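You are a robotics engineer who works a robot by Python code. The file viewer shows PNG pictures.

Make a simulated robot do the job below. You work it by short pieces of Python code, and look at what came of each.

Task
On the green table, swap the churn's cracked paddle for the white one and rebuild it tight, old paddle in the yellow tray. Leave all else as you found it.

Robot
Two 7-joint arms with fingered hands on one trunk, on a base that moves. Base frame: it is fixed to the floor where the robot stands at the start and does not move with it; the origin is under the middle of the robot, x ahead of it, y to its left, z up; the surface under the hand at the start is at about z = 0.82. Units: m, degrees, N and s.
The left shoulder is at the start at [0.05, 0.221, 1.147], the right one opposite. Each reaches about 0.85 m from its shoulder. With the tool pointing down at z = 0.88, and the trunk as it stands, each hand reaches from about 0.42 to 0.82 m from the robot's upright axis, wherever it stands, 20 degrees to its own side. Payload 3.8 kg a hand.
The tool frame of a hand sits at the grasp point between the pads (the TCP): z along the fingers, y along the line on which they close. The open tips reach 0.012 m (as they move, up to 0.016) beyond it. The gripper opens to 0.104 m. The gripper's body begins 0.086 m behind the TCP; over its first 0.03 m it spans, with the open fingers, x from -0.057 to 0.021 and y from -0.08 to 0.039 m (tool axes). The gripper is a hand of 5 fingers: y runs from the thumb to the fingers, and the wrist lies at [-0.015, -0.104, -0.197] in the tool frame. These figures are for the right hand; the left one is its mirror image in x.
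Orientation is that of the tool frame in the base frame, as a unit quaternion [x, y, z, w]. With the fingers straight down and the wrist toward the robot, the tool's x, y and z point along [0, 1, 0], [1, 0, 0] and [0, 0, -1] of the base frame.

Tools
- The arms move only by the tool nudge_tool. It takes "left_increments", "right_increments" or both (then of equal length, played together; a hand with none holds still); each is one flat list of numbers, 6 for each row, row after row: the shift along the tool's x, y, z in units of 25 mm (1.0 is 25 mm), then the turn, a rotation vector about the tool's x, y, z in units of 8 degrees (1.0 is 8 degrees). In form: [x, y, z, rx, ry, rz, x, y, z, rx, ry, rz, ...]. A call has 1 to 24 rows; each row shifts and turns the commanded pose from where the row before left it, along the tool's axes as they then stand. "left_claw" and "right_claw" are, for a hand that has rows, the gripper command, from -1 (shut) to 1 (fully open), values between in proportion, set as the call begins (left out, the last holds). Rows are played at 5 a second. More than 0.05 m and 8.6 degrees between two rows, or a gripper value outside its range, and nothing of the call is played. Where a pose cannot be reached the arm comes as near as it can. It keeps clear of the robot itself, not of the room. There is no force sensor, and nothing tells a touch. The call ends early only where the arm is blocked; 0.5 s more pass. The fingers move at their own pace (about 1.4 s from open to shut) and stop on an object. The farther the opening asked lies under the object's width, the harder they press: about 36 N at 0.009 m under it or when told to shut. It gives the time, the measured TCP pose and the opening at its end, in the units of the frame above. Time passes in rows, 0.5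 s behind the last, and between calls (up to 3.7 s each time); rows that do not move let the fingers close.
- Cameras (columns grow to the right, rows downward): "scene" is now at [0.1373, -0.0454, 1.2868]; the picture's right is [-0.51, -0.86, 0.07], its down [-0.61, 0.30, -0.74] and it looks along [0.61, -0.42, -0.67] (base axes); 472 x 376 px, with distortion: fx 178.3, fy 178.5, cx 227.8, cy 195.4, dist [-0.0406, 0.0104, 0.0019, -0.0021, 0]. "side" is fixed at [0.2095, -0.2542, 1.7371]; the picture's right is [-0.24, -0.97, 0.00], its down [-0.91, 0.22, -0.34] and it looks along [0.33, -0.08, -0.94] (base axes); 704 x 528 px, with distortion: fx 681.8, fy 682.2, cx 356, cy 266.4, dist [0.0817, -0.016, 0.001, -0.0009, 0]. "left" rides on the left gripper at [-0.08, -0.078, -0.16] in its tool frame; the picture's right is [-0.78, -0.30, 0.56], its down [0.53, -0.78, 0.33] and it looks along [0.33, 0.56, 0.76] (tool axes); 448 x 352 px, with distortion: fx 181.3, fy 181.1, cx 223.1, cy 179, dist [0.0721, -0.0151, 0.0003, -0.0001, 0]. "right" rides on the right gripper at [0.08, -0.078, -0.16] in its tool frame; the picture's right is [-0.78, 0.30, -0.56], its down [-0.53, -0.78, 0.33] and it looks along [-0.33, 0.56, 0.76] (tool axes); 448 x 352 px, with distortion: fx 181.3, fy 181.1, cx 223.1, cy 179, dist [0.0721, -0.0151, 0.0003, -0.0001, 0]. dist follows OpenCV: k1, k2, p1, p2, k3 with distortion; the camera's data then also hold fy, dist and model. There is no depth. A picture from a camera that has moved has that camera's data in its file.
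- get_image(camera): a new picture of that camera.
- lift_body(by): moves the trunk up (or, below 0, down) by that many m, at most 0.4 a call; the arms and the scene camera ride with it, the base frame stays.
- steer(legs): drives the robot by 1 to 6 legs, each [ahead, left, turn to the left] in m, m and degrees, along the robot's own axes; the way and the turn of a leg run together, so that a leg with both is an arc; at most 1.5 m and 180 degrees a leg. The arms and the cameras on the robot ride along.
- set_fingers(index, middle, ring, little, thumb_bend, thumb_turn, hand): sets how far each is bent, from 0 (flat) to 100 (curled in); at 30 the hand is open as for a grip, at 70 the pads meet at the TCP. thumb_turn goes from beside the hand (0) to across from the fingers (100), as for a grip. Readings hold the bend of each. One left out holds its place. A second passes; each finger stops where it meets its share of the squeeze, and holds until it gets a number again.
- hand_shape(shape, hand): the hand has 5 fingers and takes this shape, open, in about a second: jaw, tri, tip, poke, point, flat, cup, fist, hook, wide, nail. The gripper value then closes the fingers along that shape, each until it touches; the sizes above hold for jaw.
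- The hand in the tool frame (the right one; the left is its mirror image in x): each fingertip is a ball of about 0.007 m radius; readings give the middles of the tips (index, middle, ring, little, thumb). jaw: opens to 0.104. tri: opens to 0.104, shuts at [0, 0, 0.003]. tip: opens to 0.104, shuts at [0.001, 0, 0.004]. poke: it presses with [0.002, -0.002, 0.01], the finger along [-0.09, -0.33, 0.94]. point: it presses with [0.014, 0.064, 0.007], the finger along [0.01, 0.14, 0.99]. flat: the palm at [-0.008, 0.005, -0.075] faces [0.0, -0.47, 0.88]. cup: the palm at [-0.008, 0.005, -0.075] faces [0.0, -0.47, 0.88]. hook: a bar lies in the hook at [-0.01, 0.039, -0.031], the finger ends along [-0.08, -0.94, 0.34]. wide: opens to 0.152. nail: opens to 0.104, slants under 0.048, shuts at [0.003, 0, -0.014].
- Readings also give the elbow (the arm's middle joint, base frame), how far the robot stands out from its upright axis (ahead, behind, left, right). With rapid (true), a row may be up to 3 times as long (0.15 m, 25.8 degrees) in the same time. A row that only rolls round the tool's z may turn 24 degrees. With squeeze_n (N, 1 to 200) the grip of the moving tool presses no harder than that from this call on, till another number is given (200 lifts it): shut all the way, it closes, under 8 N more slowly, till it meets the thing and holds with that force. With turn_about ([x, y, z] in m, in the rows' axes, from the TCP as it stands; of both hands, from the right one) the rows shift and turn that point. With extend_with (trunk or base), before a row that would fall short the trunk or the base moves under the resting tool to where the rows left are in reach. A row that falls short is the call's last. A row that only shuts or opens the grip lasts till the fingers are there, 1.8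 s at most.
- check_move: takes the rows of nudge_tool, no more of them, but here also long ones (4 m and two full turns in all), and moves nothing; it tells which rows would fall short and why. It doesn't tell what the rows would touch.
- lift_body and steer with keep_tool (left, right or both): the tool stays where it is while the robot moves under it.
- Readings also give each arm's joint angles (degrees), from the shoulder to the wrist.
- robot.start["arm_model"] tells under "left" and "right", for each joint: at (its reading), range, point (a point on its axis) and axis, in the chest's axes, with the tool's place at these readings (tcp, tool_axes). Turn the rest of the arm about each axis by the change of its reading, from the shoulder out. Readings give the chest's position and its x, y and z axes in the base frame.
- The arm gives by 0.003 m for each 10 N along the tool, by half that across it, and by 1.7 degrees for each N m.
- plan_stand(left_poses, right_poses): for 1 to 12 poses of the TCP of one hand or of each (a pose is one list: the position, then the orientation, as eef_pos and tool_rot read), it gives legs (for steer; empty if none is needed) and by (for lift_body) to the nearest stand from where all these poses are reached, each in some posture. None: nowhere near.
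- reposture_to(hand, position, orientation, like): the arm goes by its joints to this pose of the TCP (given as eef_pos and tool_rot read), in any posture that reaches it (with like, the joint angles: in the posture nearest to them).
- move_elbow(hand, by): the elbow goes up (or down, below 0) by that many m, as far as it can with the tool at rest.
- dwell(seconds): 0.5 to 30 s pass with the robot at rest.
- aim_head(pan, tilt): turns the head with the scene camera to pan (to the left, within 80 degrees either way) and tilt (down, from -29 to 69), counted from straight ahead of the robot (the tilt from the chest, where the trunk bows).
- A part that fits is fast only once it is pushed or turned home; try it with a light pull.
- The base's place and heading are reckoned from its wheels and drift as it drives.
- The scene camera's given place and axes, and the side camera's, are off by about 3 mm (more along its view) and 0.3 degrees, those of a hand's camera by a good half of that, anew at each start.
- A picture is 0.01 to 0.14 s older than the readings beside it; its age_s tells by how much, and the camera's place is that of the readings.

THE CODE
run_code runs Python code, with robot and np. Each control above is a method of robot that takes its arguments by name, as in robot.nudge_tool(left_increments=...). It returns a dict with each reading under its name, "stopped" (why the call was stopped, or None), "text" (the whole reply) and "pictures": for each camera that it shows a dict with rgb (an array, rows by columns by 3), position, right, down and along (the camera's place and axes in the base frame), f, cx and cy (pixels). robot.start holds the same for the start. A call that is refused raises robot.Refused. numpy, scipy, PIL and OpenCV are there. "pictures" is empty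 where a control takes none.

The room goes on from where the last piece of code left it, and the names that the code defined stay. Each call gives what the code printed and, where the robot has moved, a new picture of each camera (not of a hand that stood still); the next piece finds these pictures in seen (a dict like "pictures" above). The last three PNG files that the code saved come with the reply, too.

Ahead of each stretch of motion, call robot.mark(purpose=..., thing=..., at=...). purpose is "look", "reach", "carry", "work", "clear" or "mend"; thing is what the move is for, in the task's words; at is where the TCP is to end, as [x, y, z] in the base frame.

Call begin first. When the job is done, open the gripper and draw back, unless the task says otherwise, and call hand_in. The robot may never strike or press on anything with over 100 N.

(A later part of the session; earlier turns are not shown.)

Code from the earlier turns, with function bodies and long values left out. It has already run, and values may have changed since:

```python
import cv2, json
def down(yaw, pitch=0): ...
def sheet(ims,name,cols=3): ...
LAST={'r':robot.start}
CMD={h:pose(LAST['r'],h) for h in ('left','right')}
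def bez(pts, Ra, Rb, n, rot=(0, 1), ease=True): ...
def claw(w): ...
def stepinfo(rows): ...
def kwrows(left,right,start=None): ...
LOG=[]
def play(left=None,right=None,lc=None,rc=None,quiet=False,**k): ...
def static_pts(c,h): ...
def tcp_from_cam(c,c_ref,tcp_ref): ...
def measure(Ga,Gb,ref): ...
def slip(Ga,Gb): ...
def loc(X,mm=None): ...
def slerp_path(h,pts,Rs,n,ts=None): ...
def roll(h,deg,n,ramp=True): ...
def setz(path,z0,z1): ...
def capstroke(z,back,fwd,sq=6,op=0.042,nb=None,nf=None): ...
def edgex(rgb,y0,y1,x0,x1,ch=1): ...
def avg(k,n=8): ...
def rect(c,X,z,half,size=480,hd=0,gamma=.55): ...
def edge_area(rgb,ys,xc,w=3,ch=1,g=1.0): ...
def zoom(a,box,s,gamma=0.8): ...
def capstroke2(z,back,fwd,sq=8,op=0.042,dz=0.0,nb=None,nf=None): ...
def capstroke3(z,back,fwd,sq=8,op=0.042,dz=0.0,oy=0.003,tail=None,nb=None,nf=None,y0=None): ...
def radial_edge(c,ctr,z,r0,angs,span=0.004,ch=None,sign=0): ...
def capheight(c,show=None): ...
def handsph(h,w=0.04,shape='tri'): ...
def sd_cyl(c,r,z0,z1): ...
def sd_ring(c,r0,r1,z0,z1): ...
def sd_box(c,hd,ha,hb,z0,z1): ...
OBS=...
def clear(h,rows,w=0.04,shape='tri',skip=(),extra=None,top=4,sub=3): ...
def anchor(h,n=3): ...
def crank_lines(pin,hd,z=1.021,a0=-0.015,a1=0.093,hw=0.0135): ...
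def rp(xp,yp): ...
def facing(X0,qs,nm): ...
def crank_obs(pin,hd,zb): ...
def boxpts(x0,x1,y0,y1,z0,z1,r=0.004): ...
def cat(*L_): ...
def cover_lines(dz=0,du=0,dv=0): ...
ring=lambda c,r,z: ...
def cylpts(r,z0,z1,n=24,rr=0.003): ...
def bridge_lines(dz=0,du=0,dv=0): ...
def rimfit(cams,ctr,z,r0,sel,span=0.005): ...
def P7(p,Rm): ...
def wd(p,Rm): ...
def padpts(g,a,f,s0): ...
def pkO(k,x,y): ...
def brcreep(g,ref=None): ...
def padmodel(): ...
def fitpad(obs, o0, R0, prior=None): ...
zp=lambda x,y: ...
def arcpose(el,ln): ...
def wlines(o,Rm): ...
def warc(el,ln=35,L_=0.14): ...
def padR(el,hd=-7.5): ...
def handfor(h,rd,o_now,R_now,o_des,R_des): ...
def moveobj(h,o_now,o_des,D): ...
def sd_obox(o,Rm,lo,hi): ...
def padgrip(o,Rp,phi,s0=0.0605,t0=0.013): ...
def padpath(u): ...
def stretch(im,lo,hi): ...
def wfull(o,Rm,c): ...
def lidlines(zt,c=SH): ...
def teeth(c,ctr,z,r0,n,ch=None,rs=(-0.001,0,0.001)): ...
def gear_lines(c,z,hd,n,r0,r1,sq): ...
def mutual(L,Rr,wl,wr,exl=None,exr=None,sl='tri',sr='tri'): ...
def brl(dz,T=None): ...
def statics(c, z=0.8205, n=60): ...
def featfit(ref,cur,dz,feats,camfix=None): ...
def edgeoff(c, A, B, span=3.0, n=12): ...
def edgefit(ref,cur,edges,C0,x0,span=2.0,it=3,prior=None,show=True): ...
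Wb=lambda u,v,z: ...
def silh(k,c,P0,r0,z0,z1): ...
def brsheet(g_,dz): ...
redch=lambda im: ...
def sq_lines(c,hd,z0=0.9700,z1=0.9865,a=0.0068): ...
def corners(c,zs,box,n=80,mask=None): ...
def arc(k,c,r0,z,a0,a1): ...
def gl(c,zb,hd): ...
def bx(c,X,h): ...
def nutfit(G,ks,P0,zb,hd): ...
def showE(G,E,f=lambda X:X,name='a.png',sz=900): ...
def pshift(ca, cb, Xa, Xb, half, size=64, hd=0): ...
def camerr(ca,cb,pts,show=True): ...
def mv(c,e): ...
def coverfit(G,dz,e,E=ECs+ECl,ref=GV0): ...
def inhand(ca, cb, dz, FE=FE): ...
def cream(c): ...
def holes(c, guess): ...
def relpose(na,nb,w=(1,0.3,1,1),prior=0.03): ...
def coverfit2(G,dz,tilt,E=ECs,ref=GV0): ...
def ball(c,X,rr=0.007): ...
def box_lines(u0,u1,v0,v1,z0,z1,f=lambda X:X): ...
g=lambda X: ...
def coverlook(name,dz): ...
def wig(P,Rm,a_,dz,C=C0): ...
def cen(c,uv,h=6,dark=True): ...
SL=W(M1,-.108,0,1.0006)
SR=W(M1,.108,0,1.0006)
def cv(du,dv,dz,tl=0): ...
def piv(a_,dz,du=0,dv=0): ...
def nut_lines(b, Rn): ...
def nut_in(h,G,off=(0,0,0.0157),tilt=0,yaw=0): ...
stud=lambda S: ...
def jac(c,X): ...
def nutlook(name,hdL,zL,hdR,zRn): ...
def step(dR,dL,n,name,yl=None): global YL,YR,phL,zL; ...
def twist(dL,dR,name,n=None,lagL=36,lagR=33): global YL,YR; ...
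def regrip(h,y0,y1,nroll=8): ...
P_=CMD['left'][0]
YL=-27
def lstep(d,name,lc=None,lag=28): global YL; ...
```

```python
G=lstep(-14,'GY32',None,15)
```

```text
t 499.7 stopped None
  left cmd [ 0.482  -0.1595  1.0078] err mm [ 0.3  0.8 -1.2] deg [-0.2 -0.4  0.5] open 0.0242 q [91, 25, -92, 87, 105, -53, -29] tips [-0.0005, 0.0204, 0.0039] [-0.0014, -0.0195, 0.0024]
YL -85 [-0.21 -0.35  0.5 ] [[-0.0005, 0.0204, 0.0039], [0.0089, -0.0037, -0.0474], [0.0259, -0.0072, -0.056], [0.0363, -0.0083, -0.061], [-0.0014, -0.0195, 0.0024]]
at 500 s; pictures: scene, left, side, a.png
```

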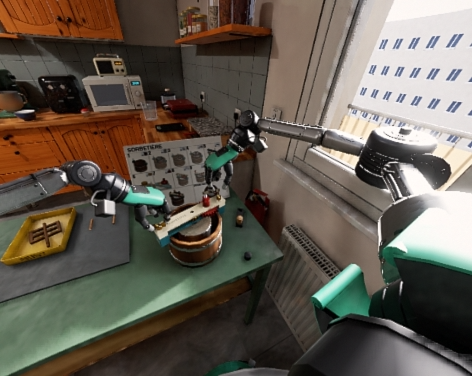

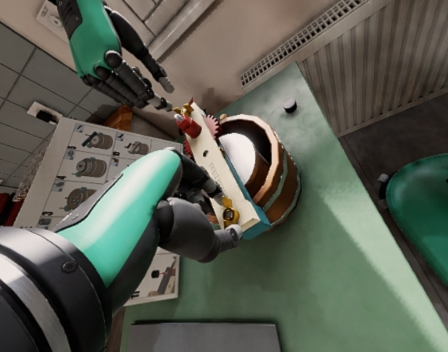

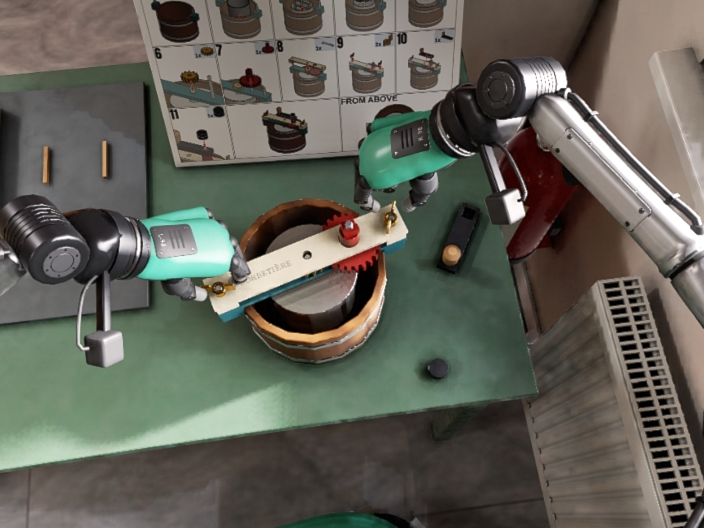

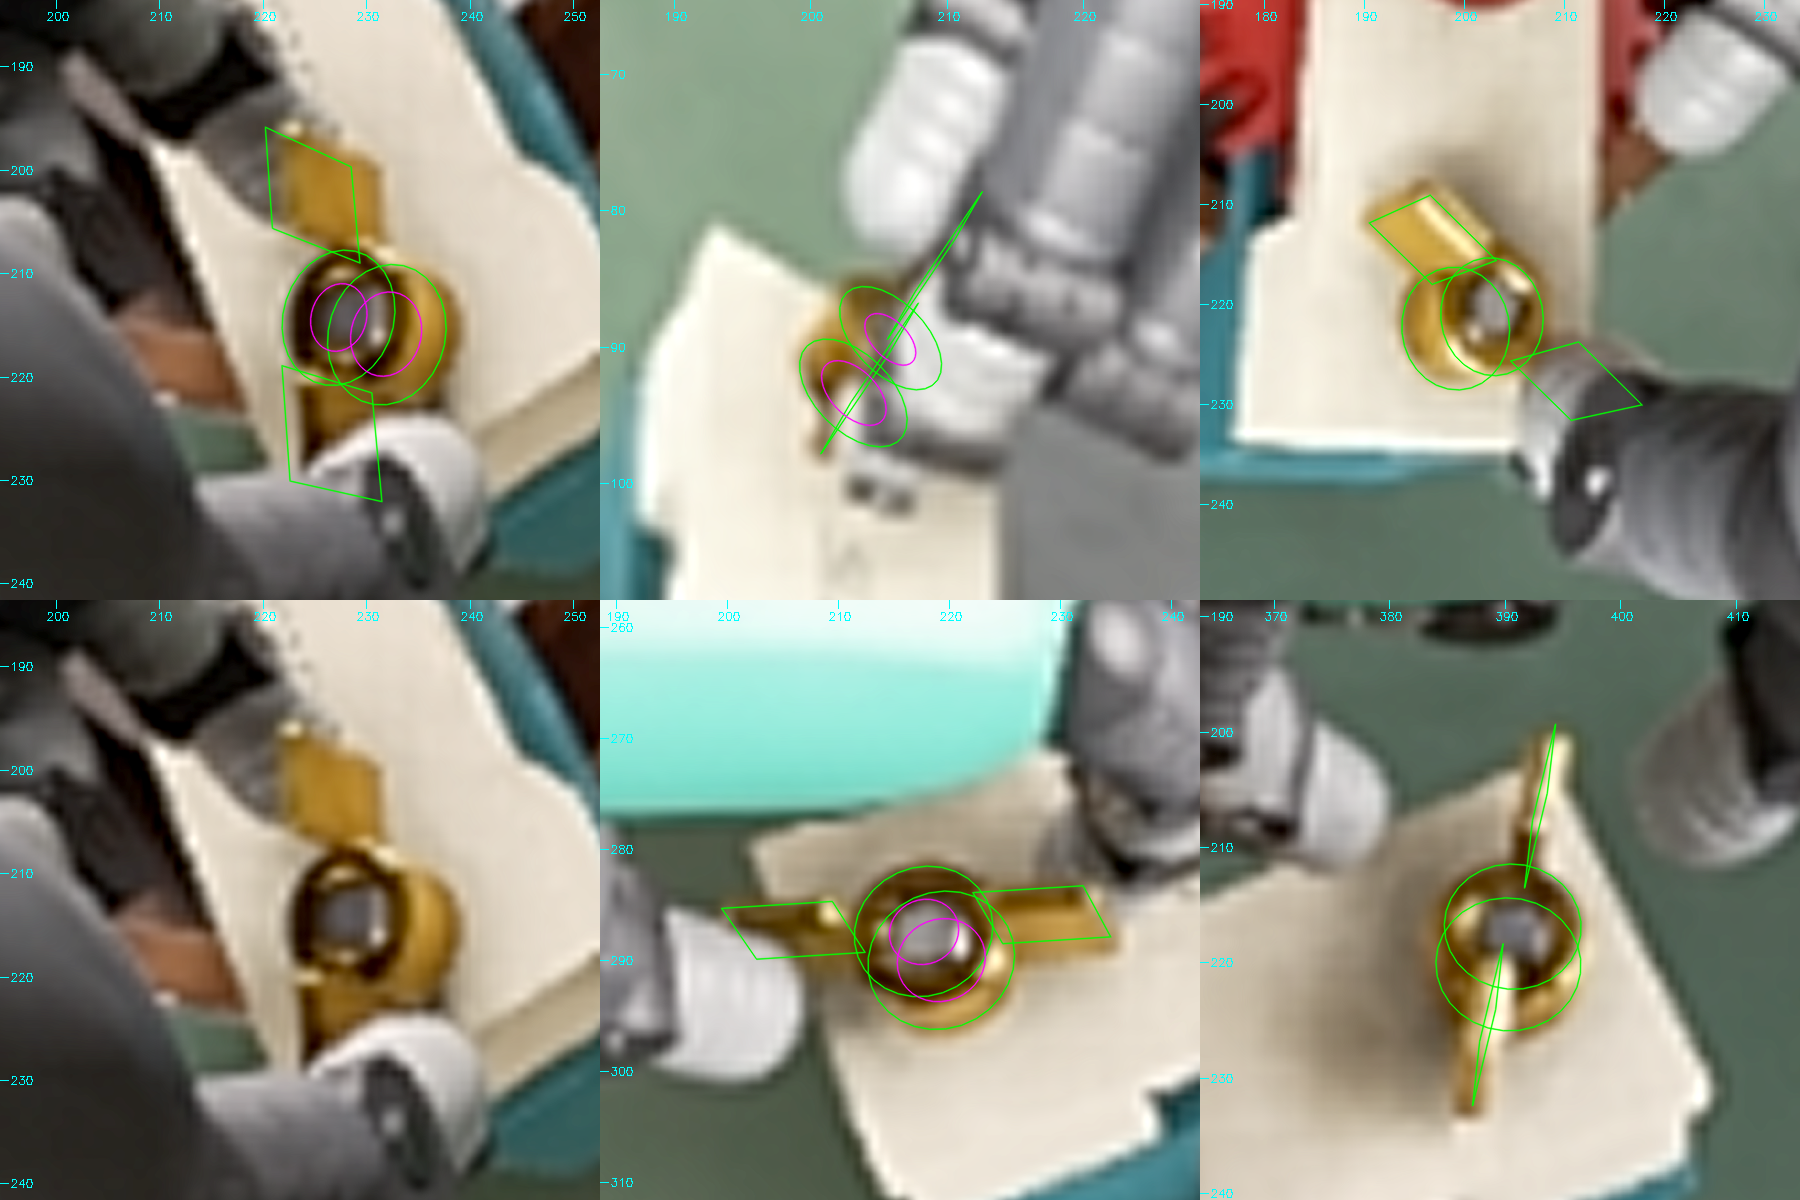

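```python
P_=CMD['left'][0]
r=play([(P_,down(a_)) for a_ in (-72,-66,-66,-74,-84,-93,-99)],None,lc=claw(0.011),squeeze_n=30); YL=-99
G=nutlook('GY33',YL-27,0.9913,-27,0.9913)
print('YL',YL,LOG[-1][4].round(2),LAST['r']['left_fingertips'])
```

```text
t 501.6 stopped None
  left cmd [ 0.482  -0.1595  1.0078] err mm [ 3.   0.4 -1.8] deg [-0.4 -0.4  0.7] open 0.0242 q [89, 21, -88, 78, 112, -62, -48] tips [-0.0005, 0.0204, 0.0039] [-0.0062, -0.02, 0.0032]
YL -99 [-0.38 -0.43  0.74] [[-0.0005, 0.0204, 0.0039], [0.0089, -0.0037, -0.0474], [0.0259, -0.0072, -0.056], [0.0363, -0.0083, -0.061], [-0.0062, -0.02, 0.0032]]
at 502 s; pictures: scene, left, side, a.png
```

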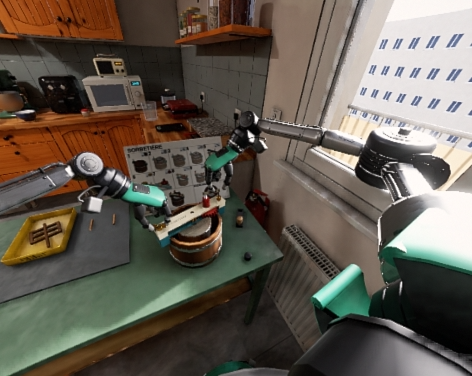

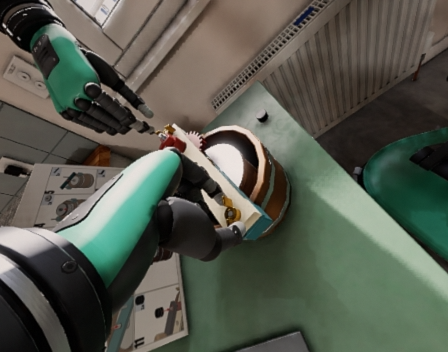

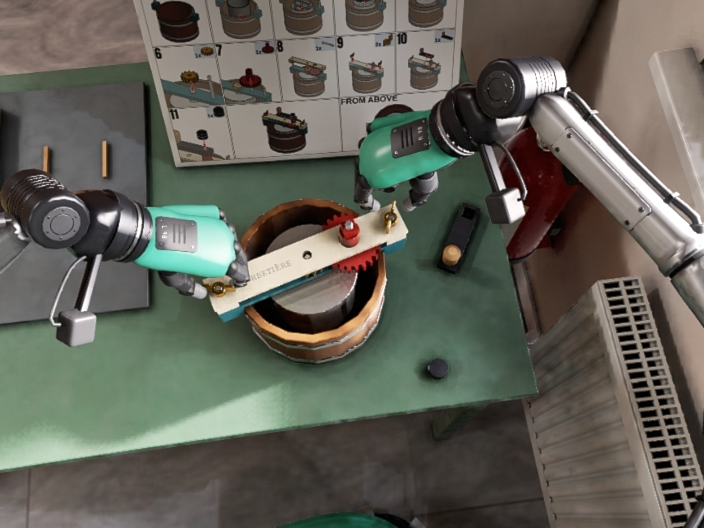

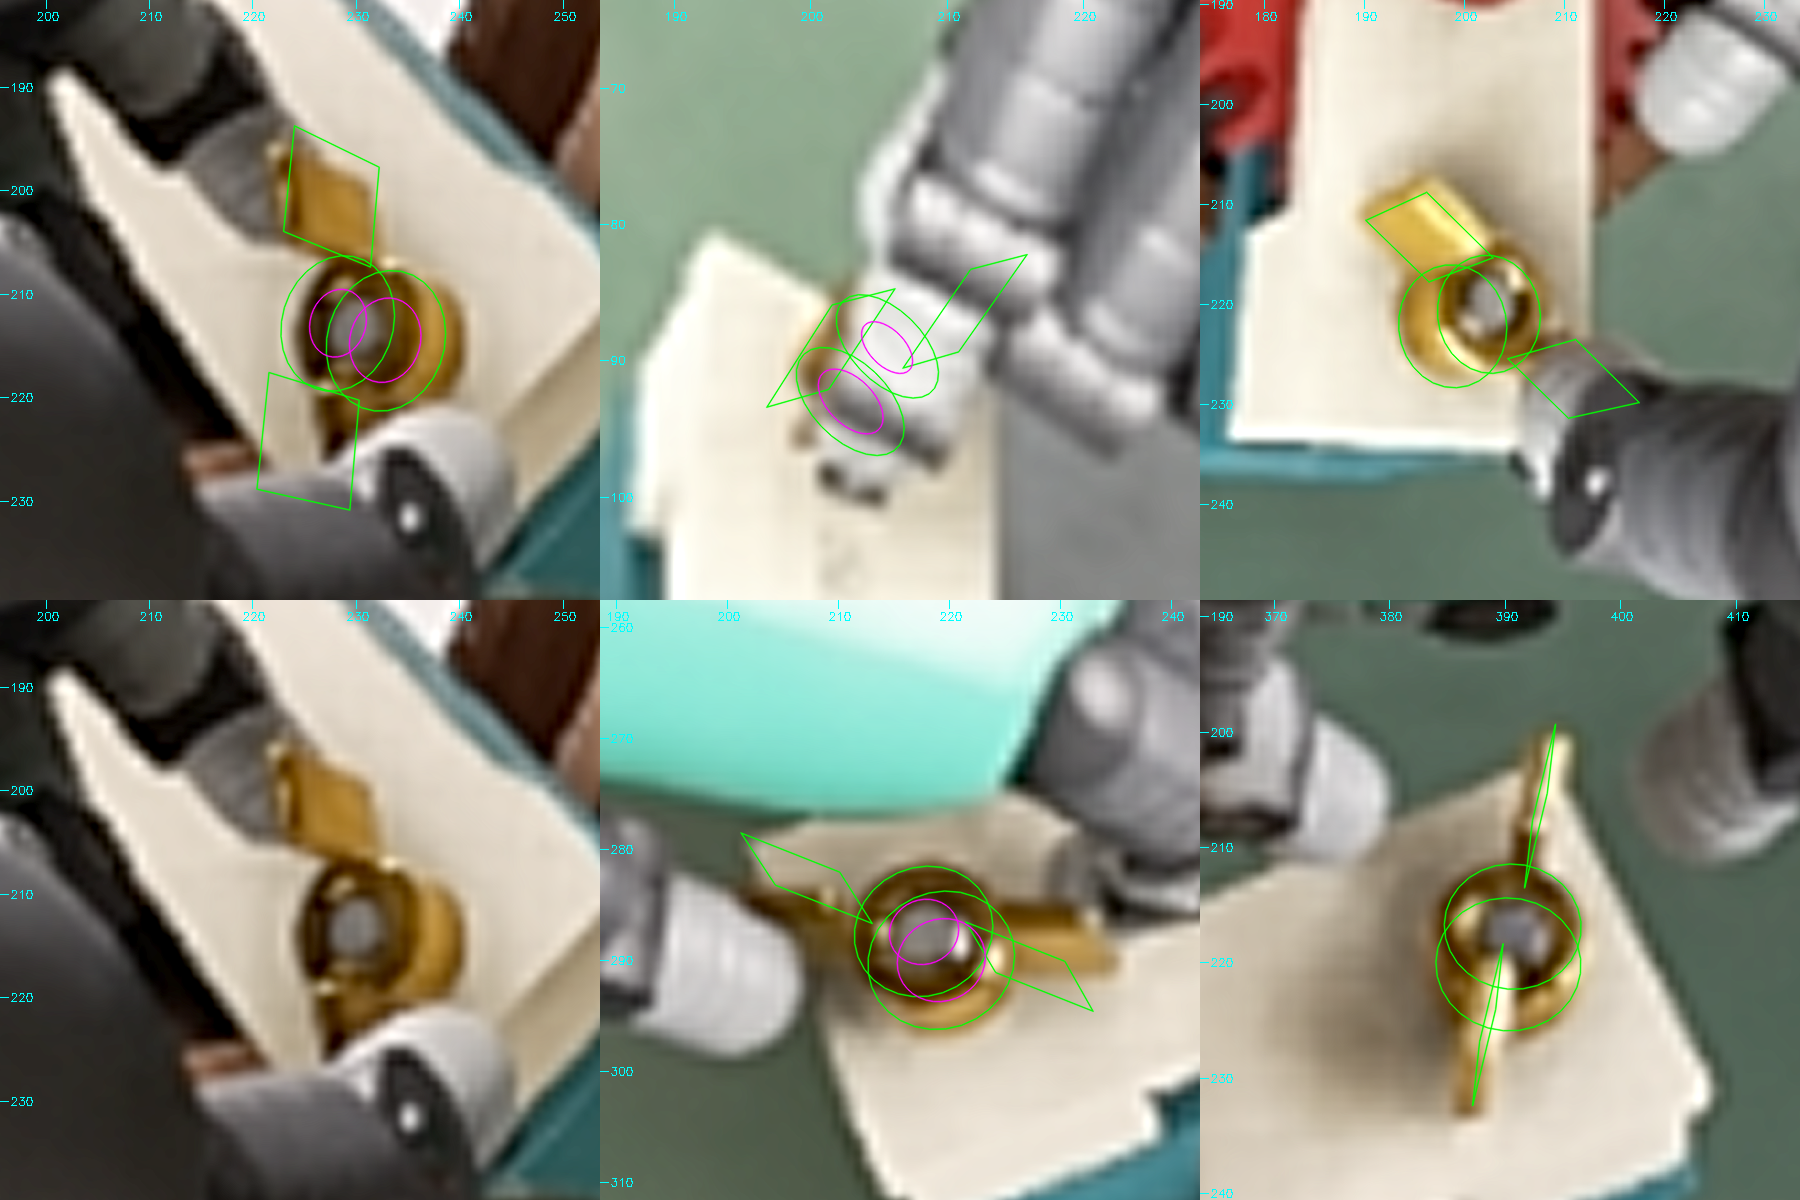

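```python
P_=CMD['left'][0]; LR=np.array([0.43,-0.02,1.045])
L=[(P_,down(-85)),(P_+[0,0,0.002],down(-77)),(P_+[0,0,0.016],down(-70))]
L+=bez([L[-1][0],P_+[0,0.0,0.055],LR+[0.02,-0.06,0.01],LR],down(-70),down(0),10,rot=(0.05,1))
Pt=np.r_[CMD['right'][0][:2],1.0072]+[0.0003,-0.0003,0]; Pu=CMD['right'][0]
Rr=[(Pu,down(a_)) for a_ in (70,52,34,22)]+[(Pt+[0,0,0.02],down(16)),(Pt+[0,0,0.007],down(14)),(Pt,down(12))]+[(Pt,down(a_)) for a_ in (5,-2,-8,-13,-17,-19)]
OBS['nutLs']=sd_box(SL,-108,0.018,0.0022,0.9955,1.012); OBS['nutRs']=sd_box(SR,-27,0.018,0.0022,0.9955,1.012)
clear('left',L[1:],0.03,'tip',top=3); mutual(L,Rr,0.03,0.023,sl='tip',sr='tip'); print({k:stepinfo(v) for k,v in kwrows(L,Rr).items()})
robot.mark(purpose='work',thing='right wing nut, last turn; left hand clear',at=list(Pt.round(4)))
r=play(L,Rr,lc=claw(0.04)); YR=-19
G=nutlook('GY34',-108,0.9913,-35,0.9913)
print(LOG[-1][4].round(2),LAST['r']['right_fingertips'])
```

```text
left clear: [('nutLs', 0, 'finger', 0.0), ('nutLh', 7, 'thumb', 0.0), ('cover', 8, 'finger', 0.0)]
mutual mm [124, 131, 139, 138, 123, 121, 127, 131, 139, 147, 152, 154, 151]
{'left_increments': (13, np.float64(23.6), np.float64(14.0)), 'right_increments': (13, np.float64(13.0), np.float64(18.0))}
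t 504.8 stopped None
  left cmd [ 0.43  -0.02   1.045] err mm [-1.  -0.1 -2.9] deg [-0.2 -0.6 -0.2] open 0.041 q [111, 45, -106, 129, 59, -76, 90] tips [0.0004, 0.0268, 0.0034] [0.0003, -0.0282, 0.0019]
  right cmd [ 0.5205 -0.3723  1.0072] err mm [-0.5  2.6 -2.5] deg [-0.1 -0.2  0.4] open 0.0259 q [107, 65, -111, 113, 55, -67, 77] tips [0.0012, 0.0187, 0.004] [-0.0047, -0.0205, 0.0031]
[-0.12 -0.23  0.45] [[0.0012, 0.0187, 0.004], [-0.0095, -0.0039, -0.0468], [-0.0255, -0.0065, -0.0553], [-0.0375, -0.0079, -0.0621], [-0.0047, -0.0205, 0.0031]]
at 505 s; pictures: scene, right, left, side, a.png
```

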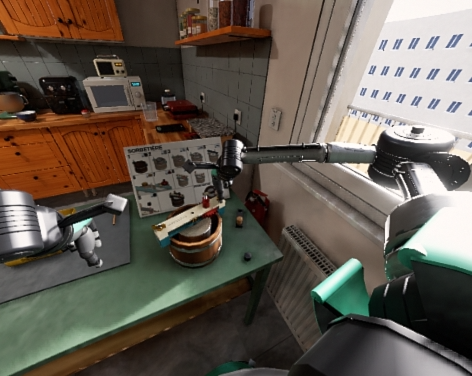

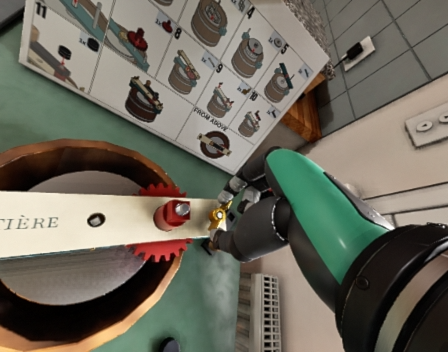

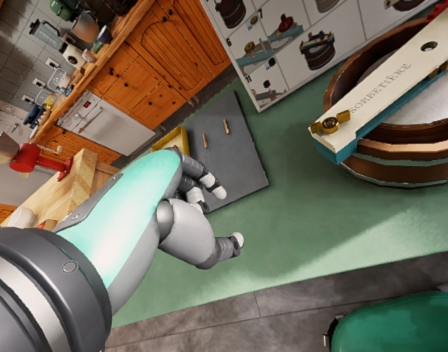

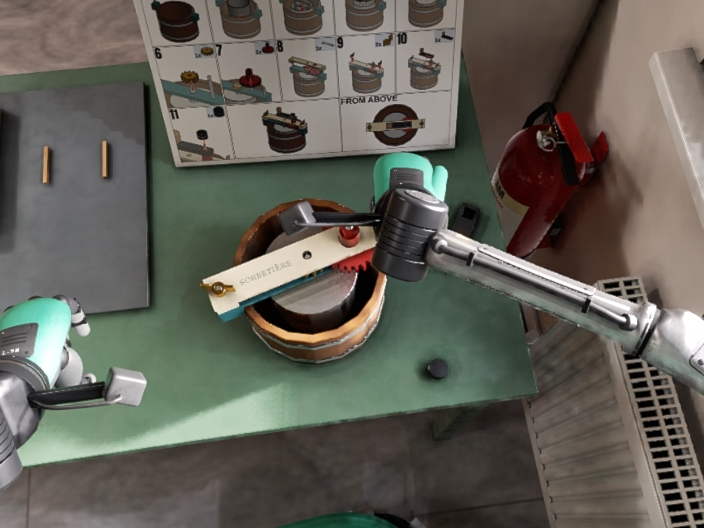

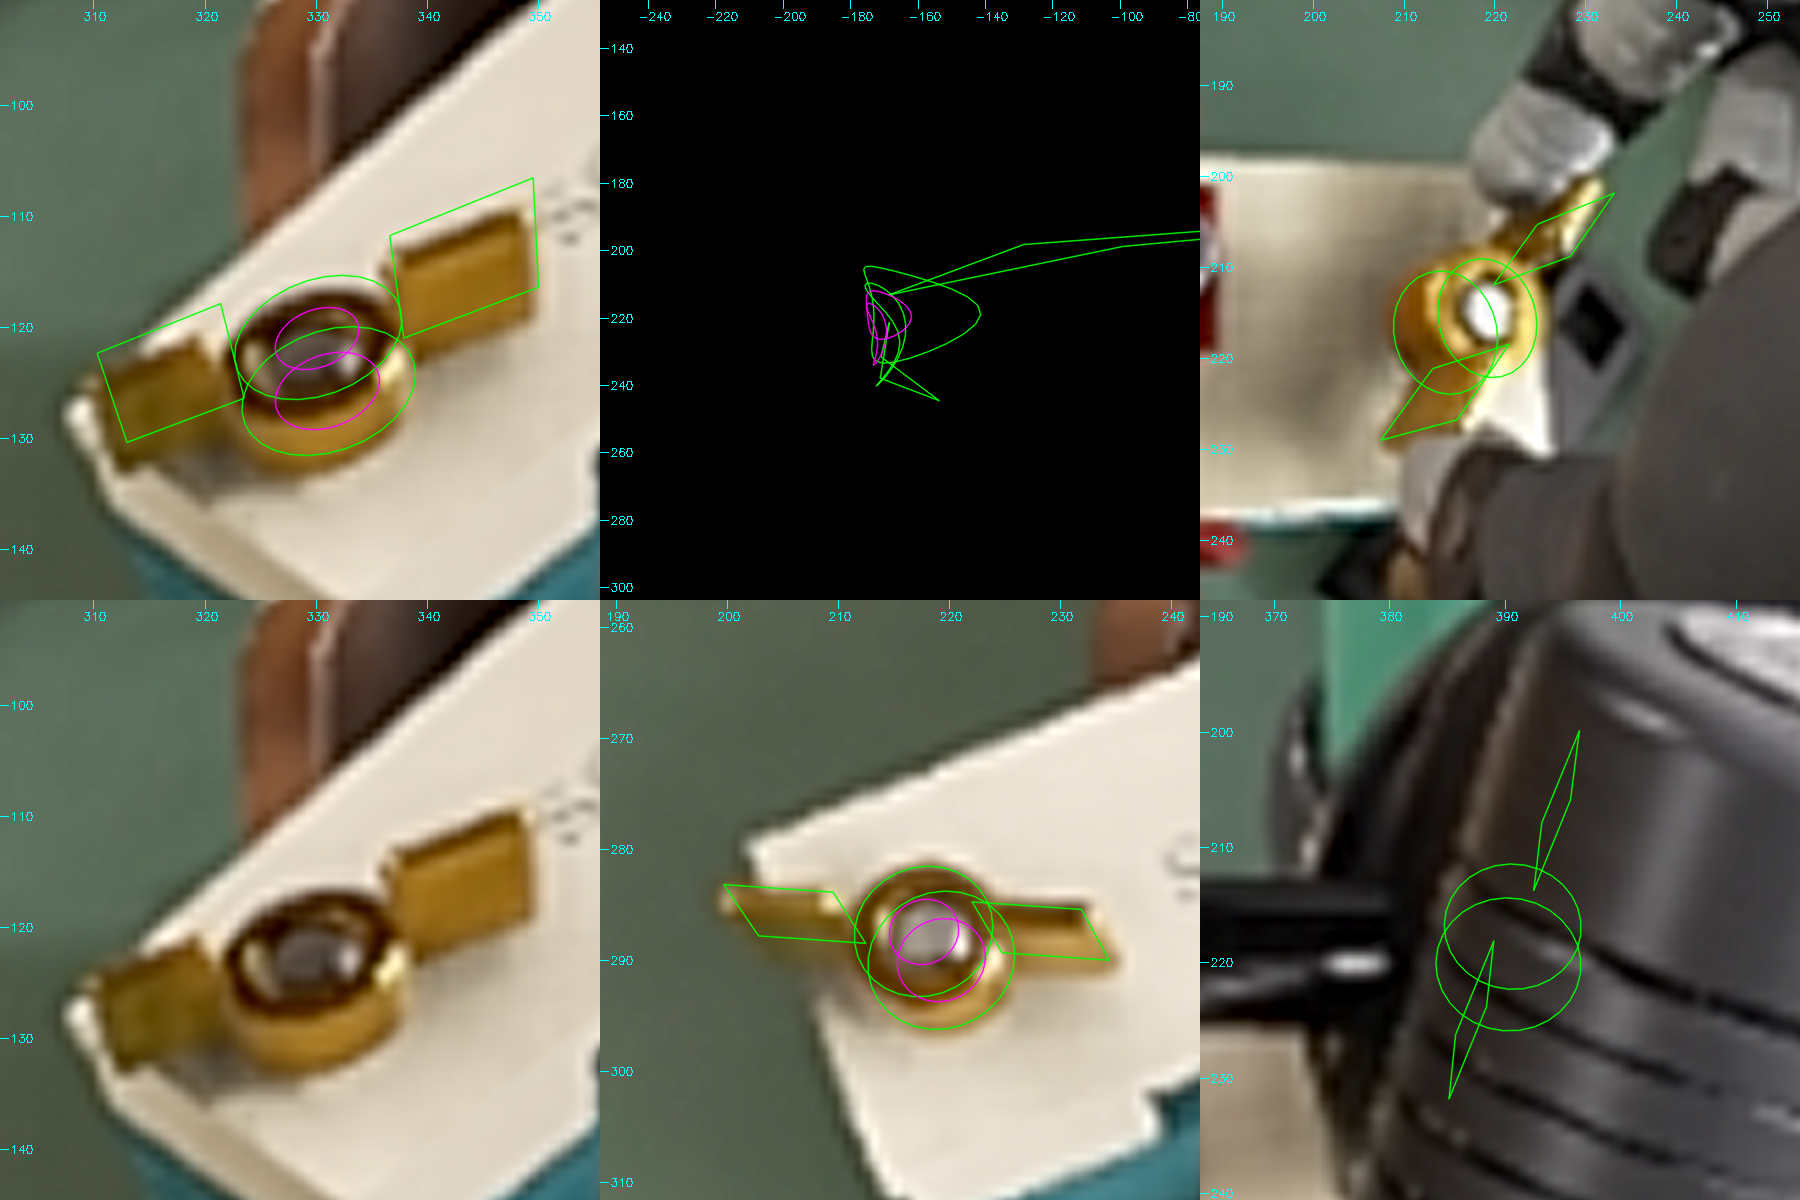

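```python
r=play(None,[(Pt,down(a_)) for a_ in (-21,-23,-25)]); YR=-25
G=nutlook('GY35',-108,0.9913,-30,0.9913)
print(LOG[-1][4].round(2),LAST['r']['right_fingertips'])
ims=[rect(globals()[n]['right'],SR,1.008,0.03,500,0,.9) for n in ('GY26','GY27','GY28','GY34','GY35')]
for im in ims:
    for hd in (-30,):
        e=np.array([-np.sin(np.radians(hd)),-np.cos(np.radians(hd))]); cv2.line(im,tuple((250+e*240).astype(int)),tuple((250-e*240).astype(int)),(0,255,0),1)
sheet(ims,'b.png',3)
```

```text
t 505.9 stopped None
  right cmd [ 0.5205 -0.3723  1.0072] err mm [ 0.   0.9 -0.7] deg [ 0.1 -0.6  0.7] open 0.0219 q [106, 63, -111, 113, 54, -71, 83] tips [-0.0001, 0.0186, 0.0049] [-0.0018, -0.0213, 0.0031]
[ 0.11 -0.61  0.66] [[-0.0001, 0.0186, 0.0049], [-0.0095, -0.0039, -0.0468], [-0.0255, -0.0065, -0.0553], [-0.0375, -0.0079, -0.0621], [-0.0018, -0.0213, 0.0031]]
at 506 s; pictures: scene, right, side, a.png, b.png
```

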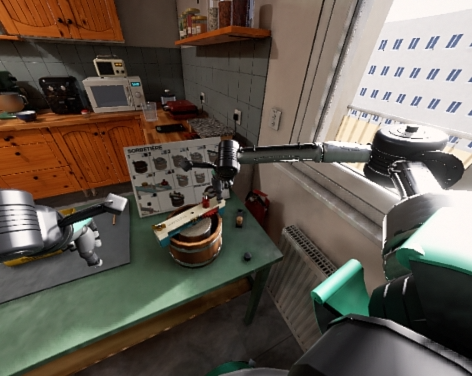

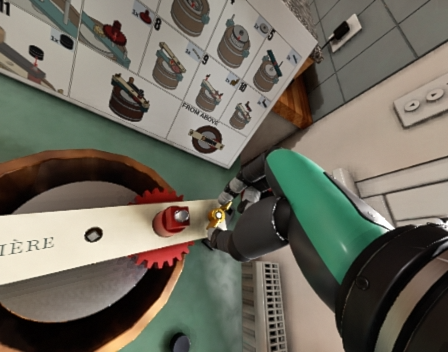

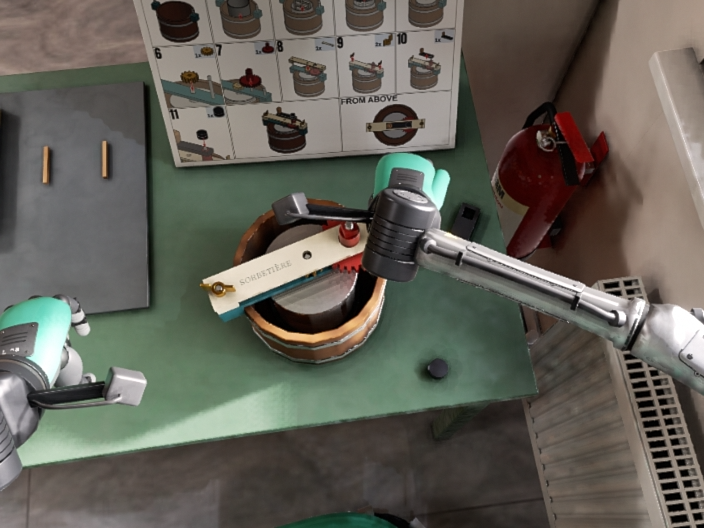

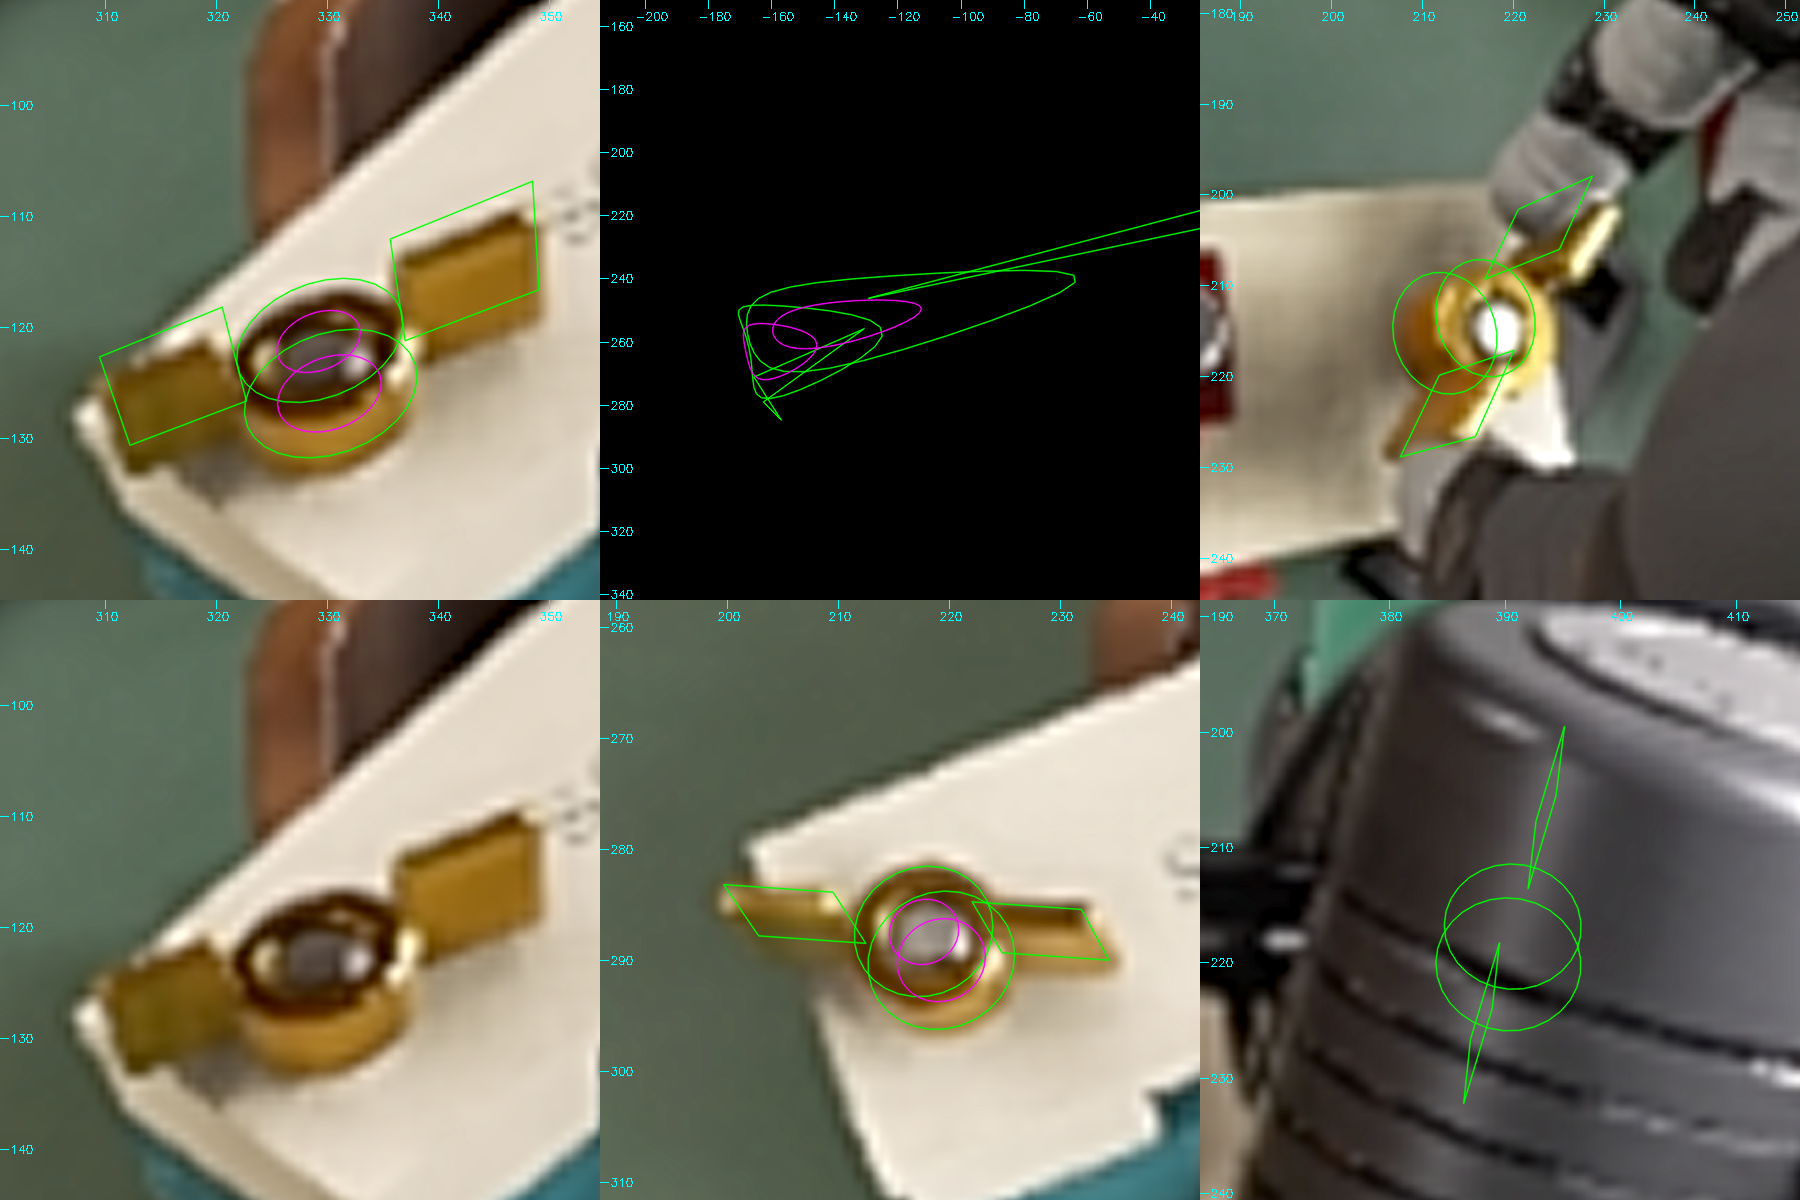

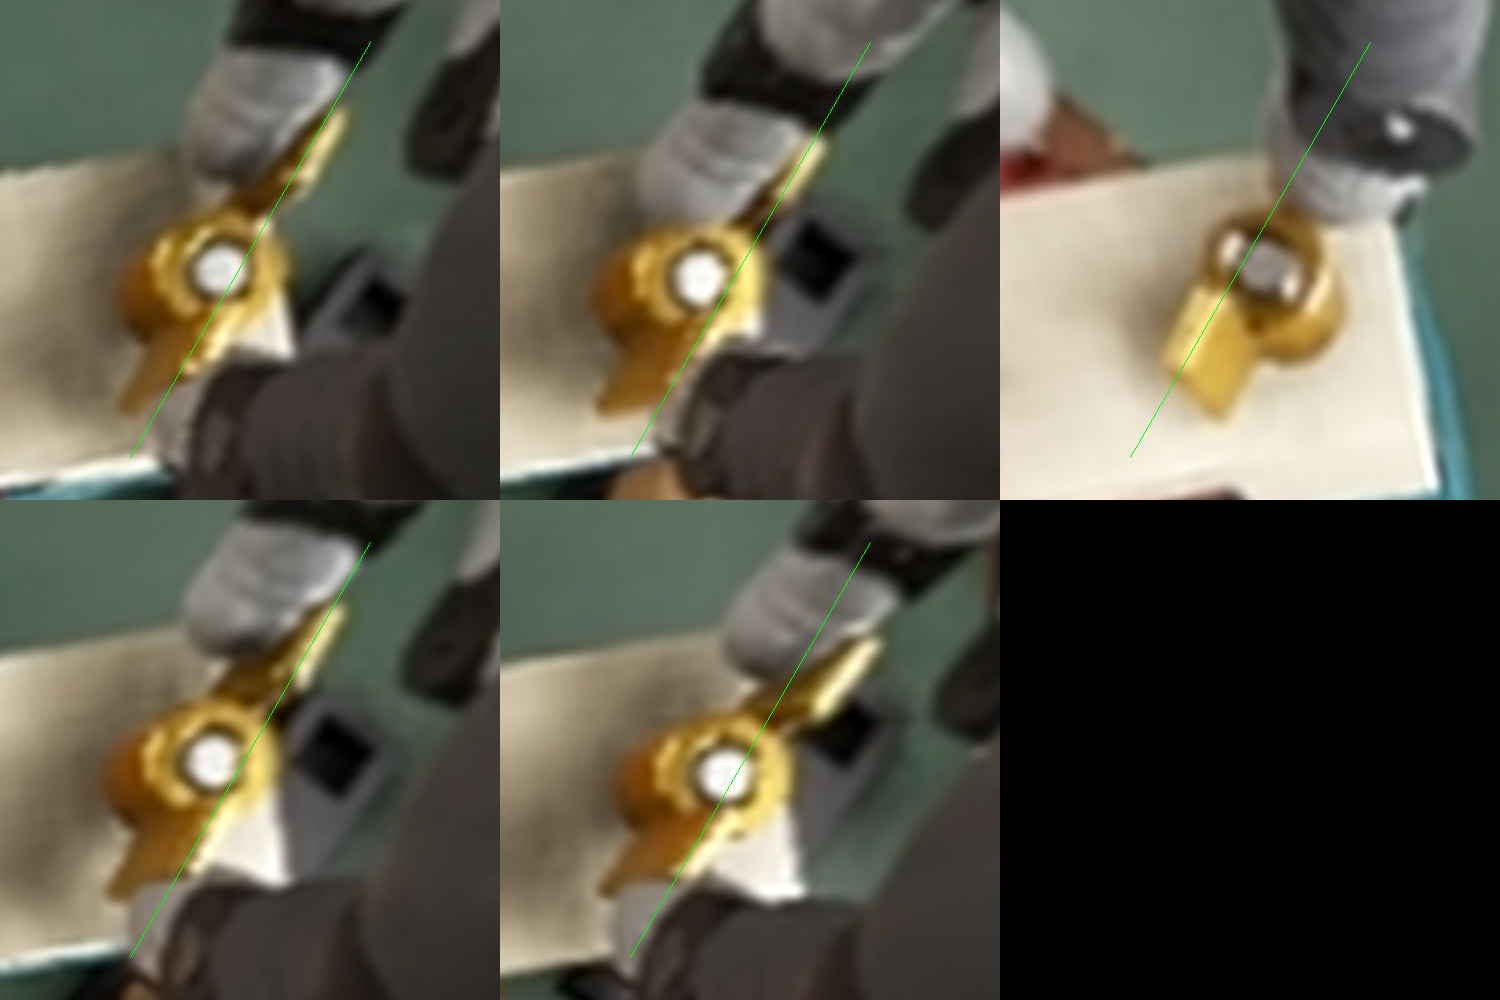

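```python
import inspect
G={k:avg(k,6) for k in ('side','scene','right','left')}
from PIL import Image
Image.fromarray(cv2.resize(G['side']['rgb'],None,fx=2,fy=2,interpolation=cv2.INTER_CUBIC)).save('a.png')
Image.fromarray(cv2.resize(G['scene']['rgb'],None,fx=2.5,fy=2.5,interpolation=cv2.INTER_CUBIC)).save('b.png')
Image.fromarray(np.hstack([cv2.resize(G[k]['rgb'],None,fx=2,fy=2,interpolation=cv2.INTER_CUBIC) for k in ('left','right')])).save('c.png')
for l in LOG[-14:]: print(l[0],l[1],l[2][0].round(4),l[3].round(1),l[4].round(2))
print(YL,YR)
```

```text
481.5 left [ 0.482  -0.1595  1.0078] [-0.6  1.3 -2. ] [-0.16 -0.03  0.08]
481.5 right [ 0.5202 -0.372   1.0072] [ 0.1  0.4 -2.4] [-0.01  0.16  0.46]
482.6 right [ 0.5202 -0.372   1.0072] [ 0.1  0.6 -2.2] [ 0.07 -0.09  0.45]
484.1 right [ 0.5202 -0.372   1.0072] [-0.2  2.8 -2.9] [ 0.04 -0.25  0.37]
488.7 left [ 0.482  -0.1595  1.0078] [ 0.8  1.1 -1.9] [-0.01 -0.16  0.11]
488.7 right [ 0.5202 -0.372   1.0392] [-0.1  0.7 -0.4] [-0.02 -0.23 -0.06]
495.1 left [ 0.482  -0.1595  1.0078] [-0.3  1.4 -1.2] [-0.08 -0.32 -0.07]
497.1 left [ 0.482  -0.1595  1.0078] [-0.2  0.5 -1.4] [-0.44 -0.14  0.53]
498.4 left [ 0.482  -0.1595  1.0078] [ 0.   0.5 -1. ] [-0.19 -0.26  0.7 ]
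499.7 left [ 0.482  -0.1595  1.0078] [ 0.3  0.8 -1.2] [-0.21 -0.35  0.5 ]
501.6 left [ 0.482  -0.1595  1.0078] [ 3.   0.4 -1.8] [-0.38 -0.43  0.74]
504.8 left [ 0.43  -0.02   1.045] [-1.  -0.1 -2.9] [-0.24 -0.57 -0.16]
504.8 right [ 0.5205 -0.3723  1.0072] [-0.5  2.6 -2.5] [-0.12 -0.23  0.45]
505.9 right [ 0.5205 -0.3723  1.0072] [ 0.   0.9 -0.7] [ 0.11 -0.61  0.66]
-99 -25
at 506 s; pictures: a.png, b.png, c.png
```

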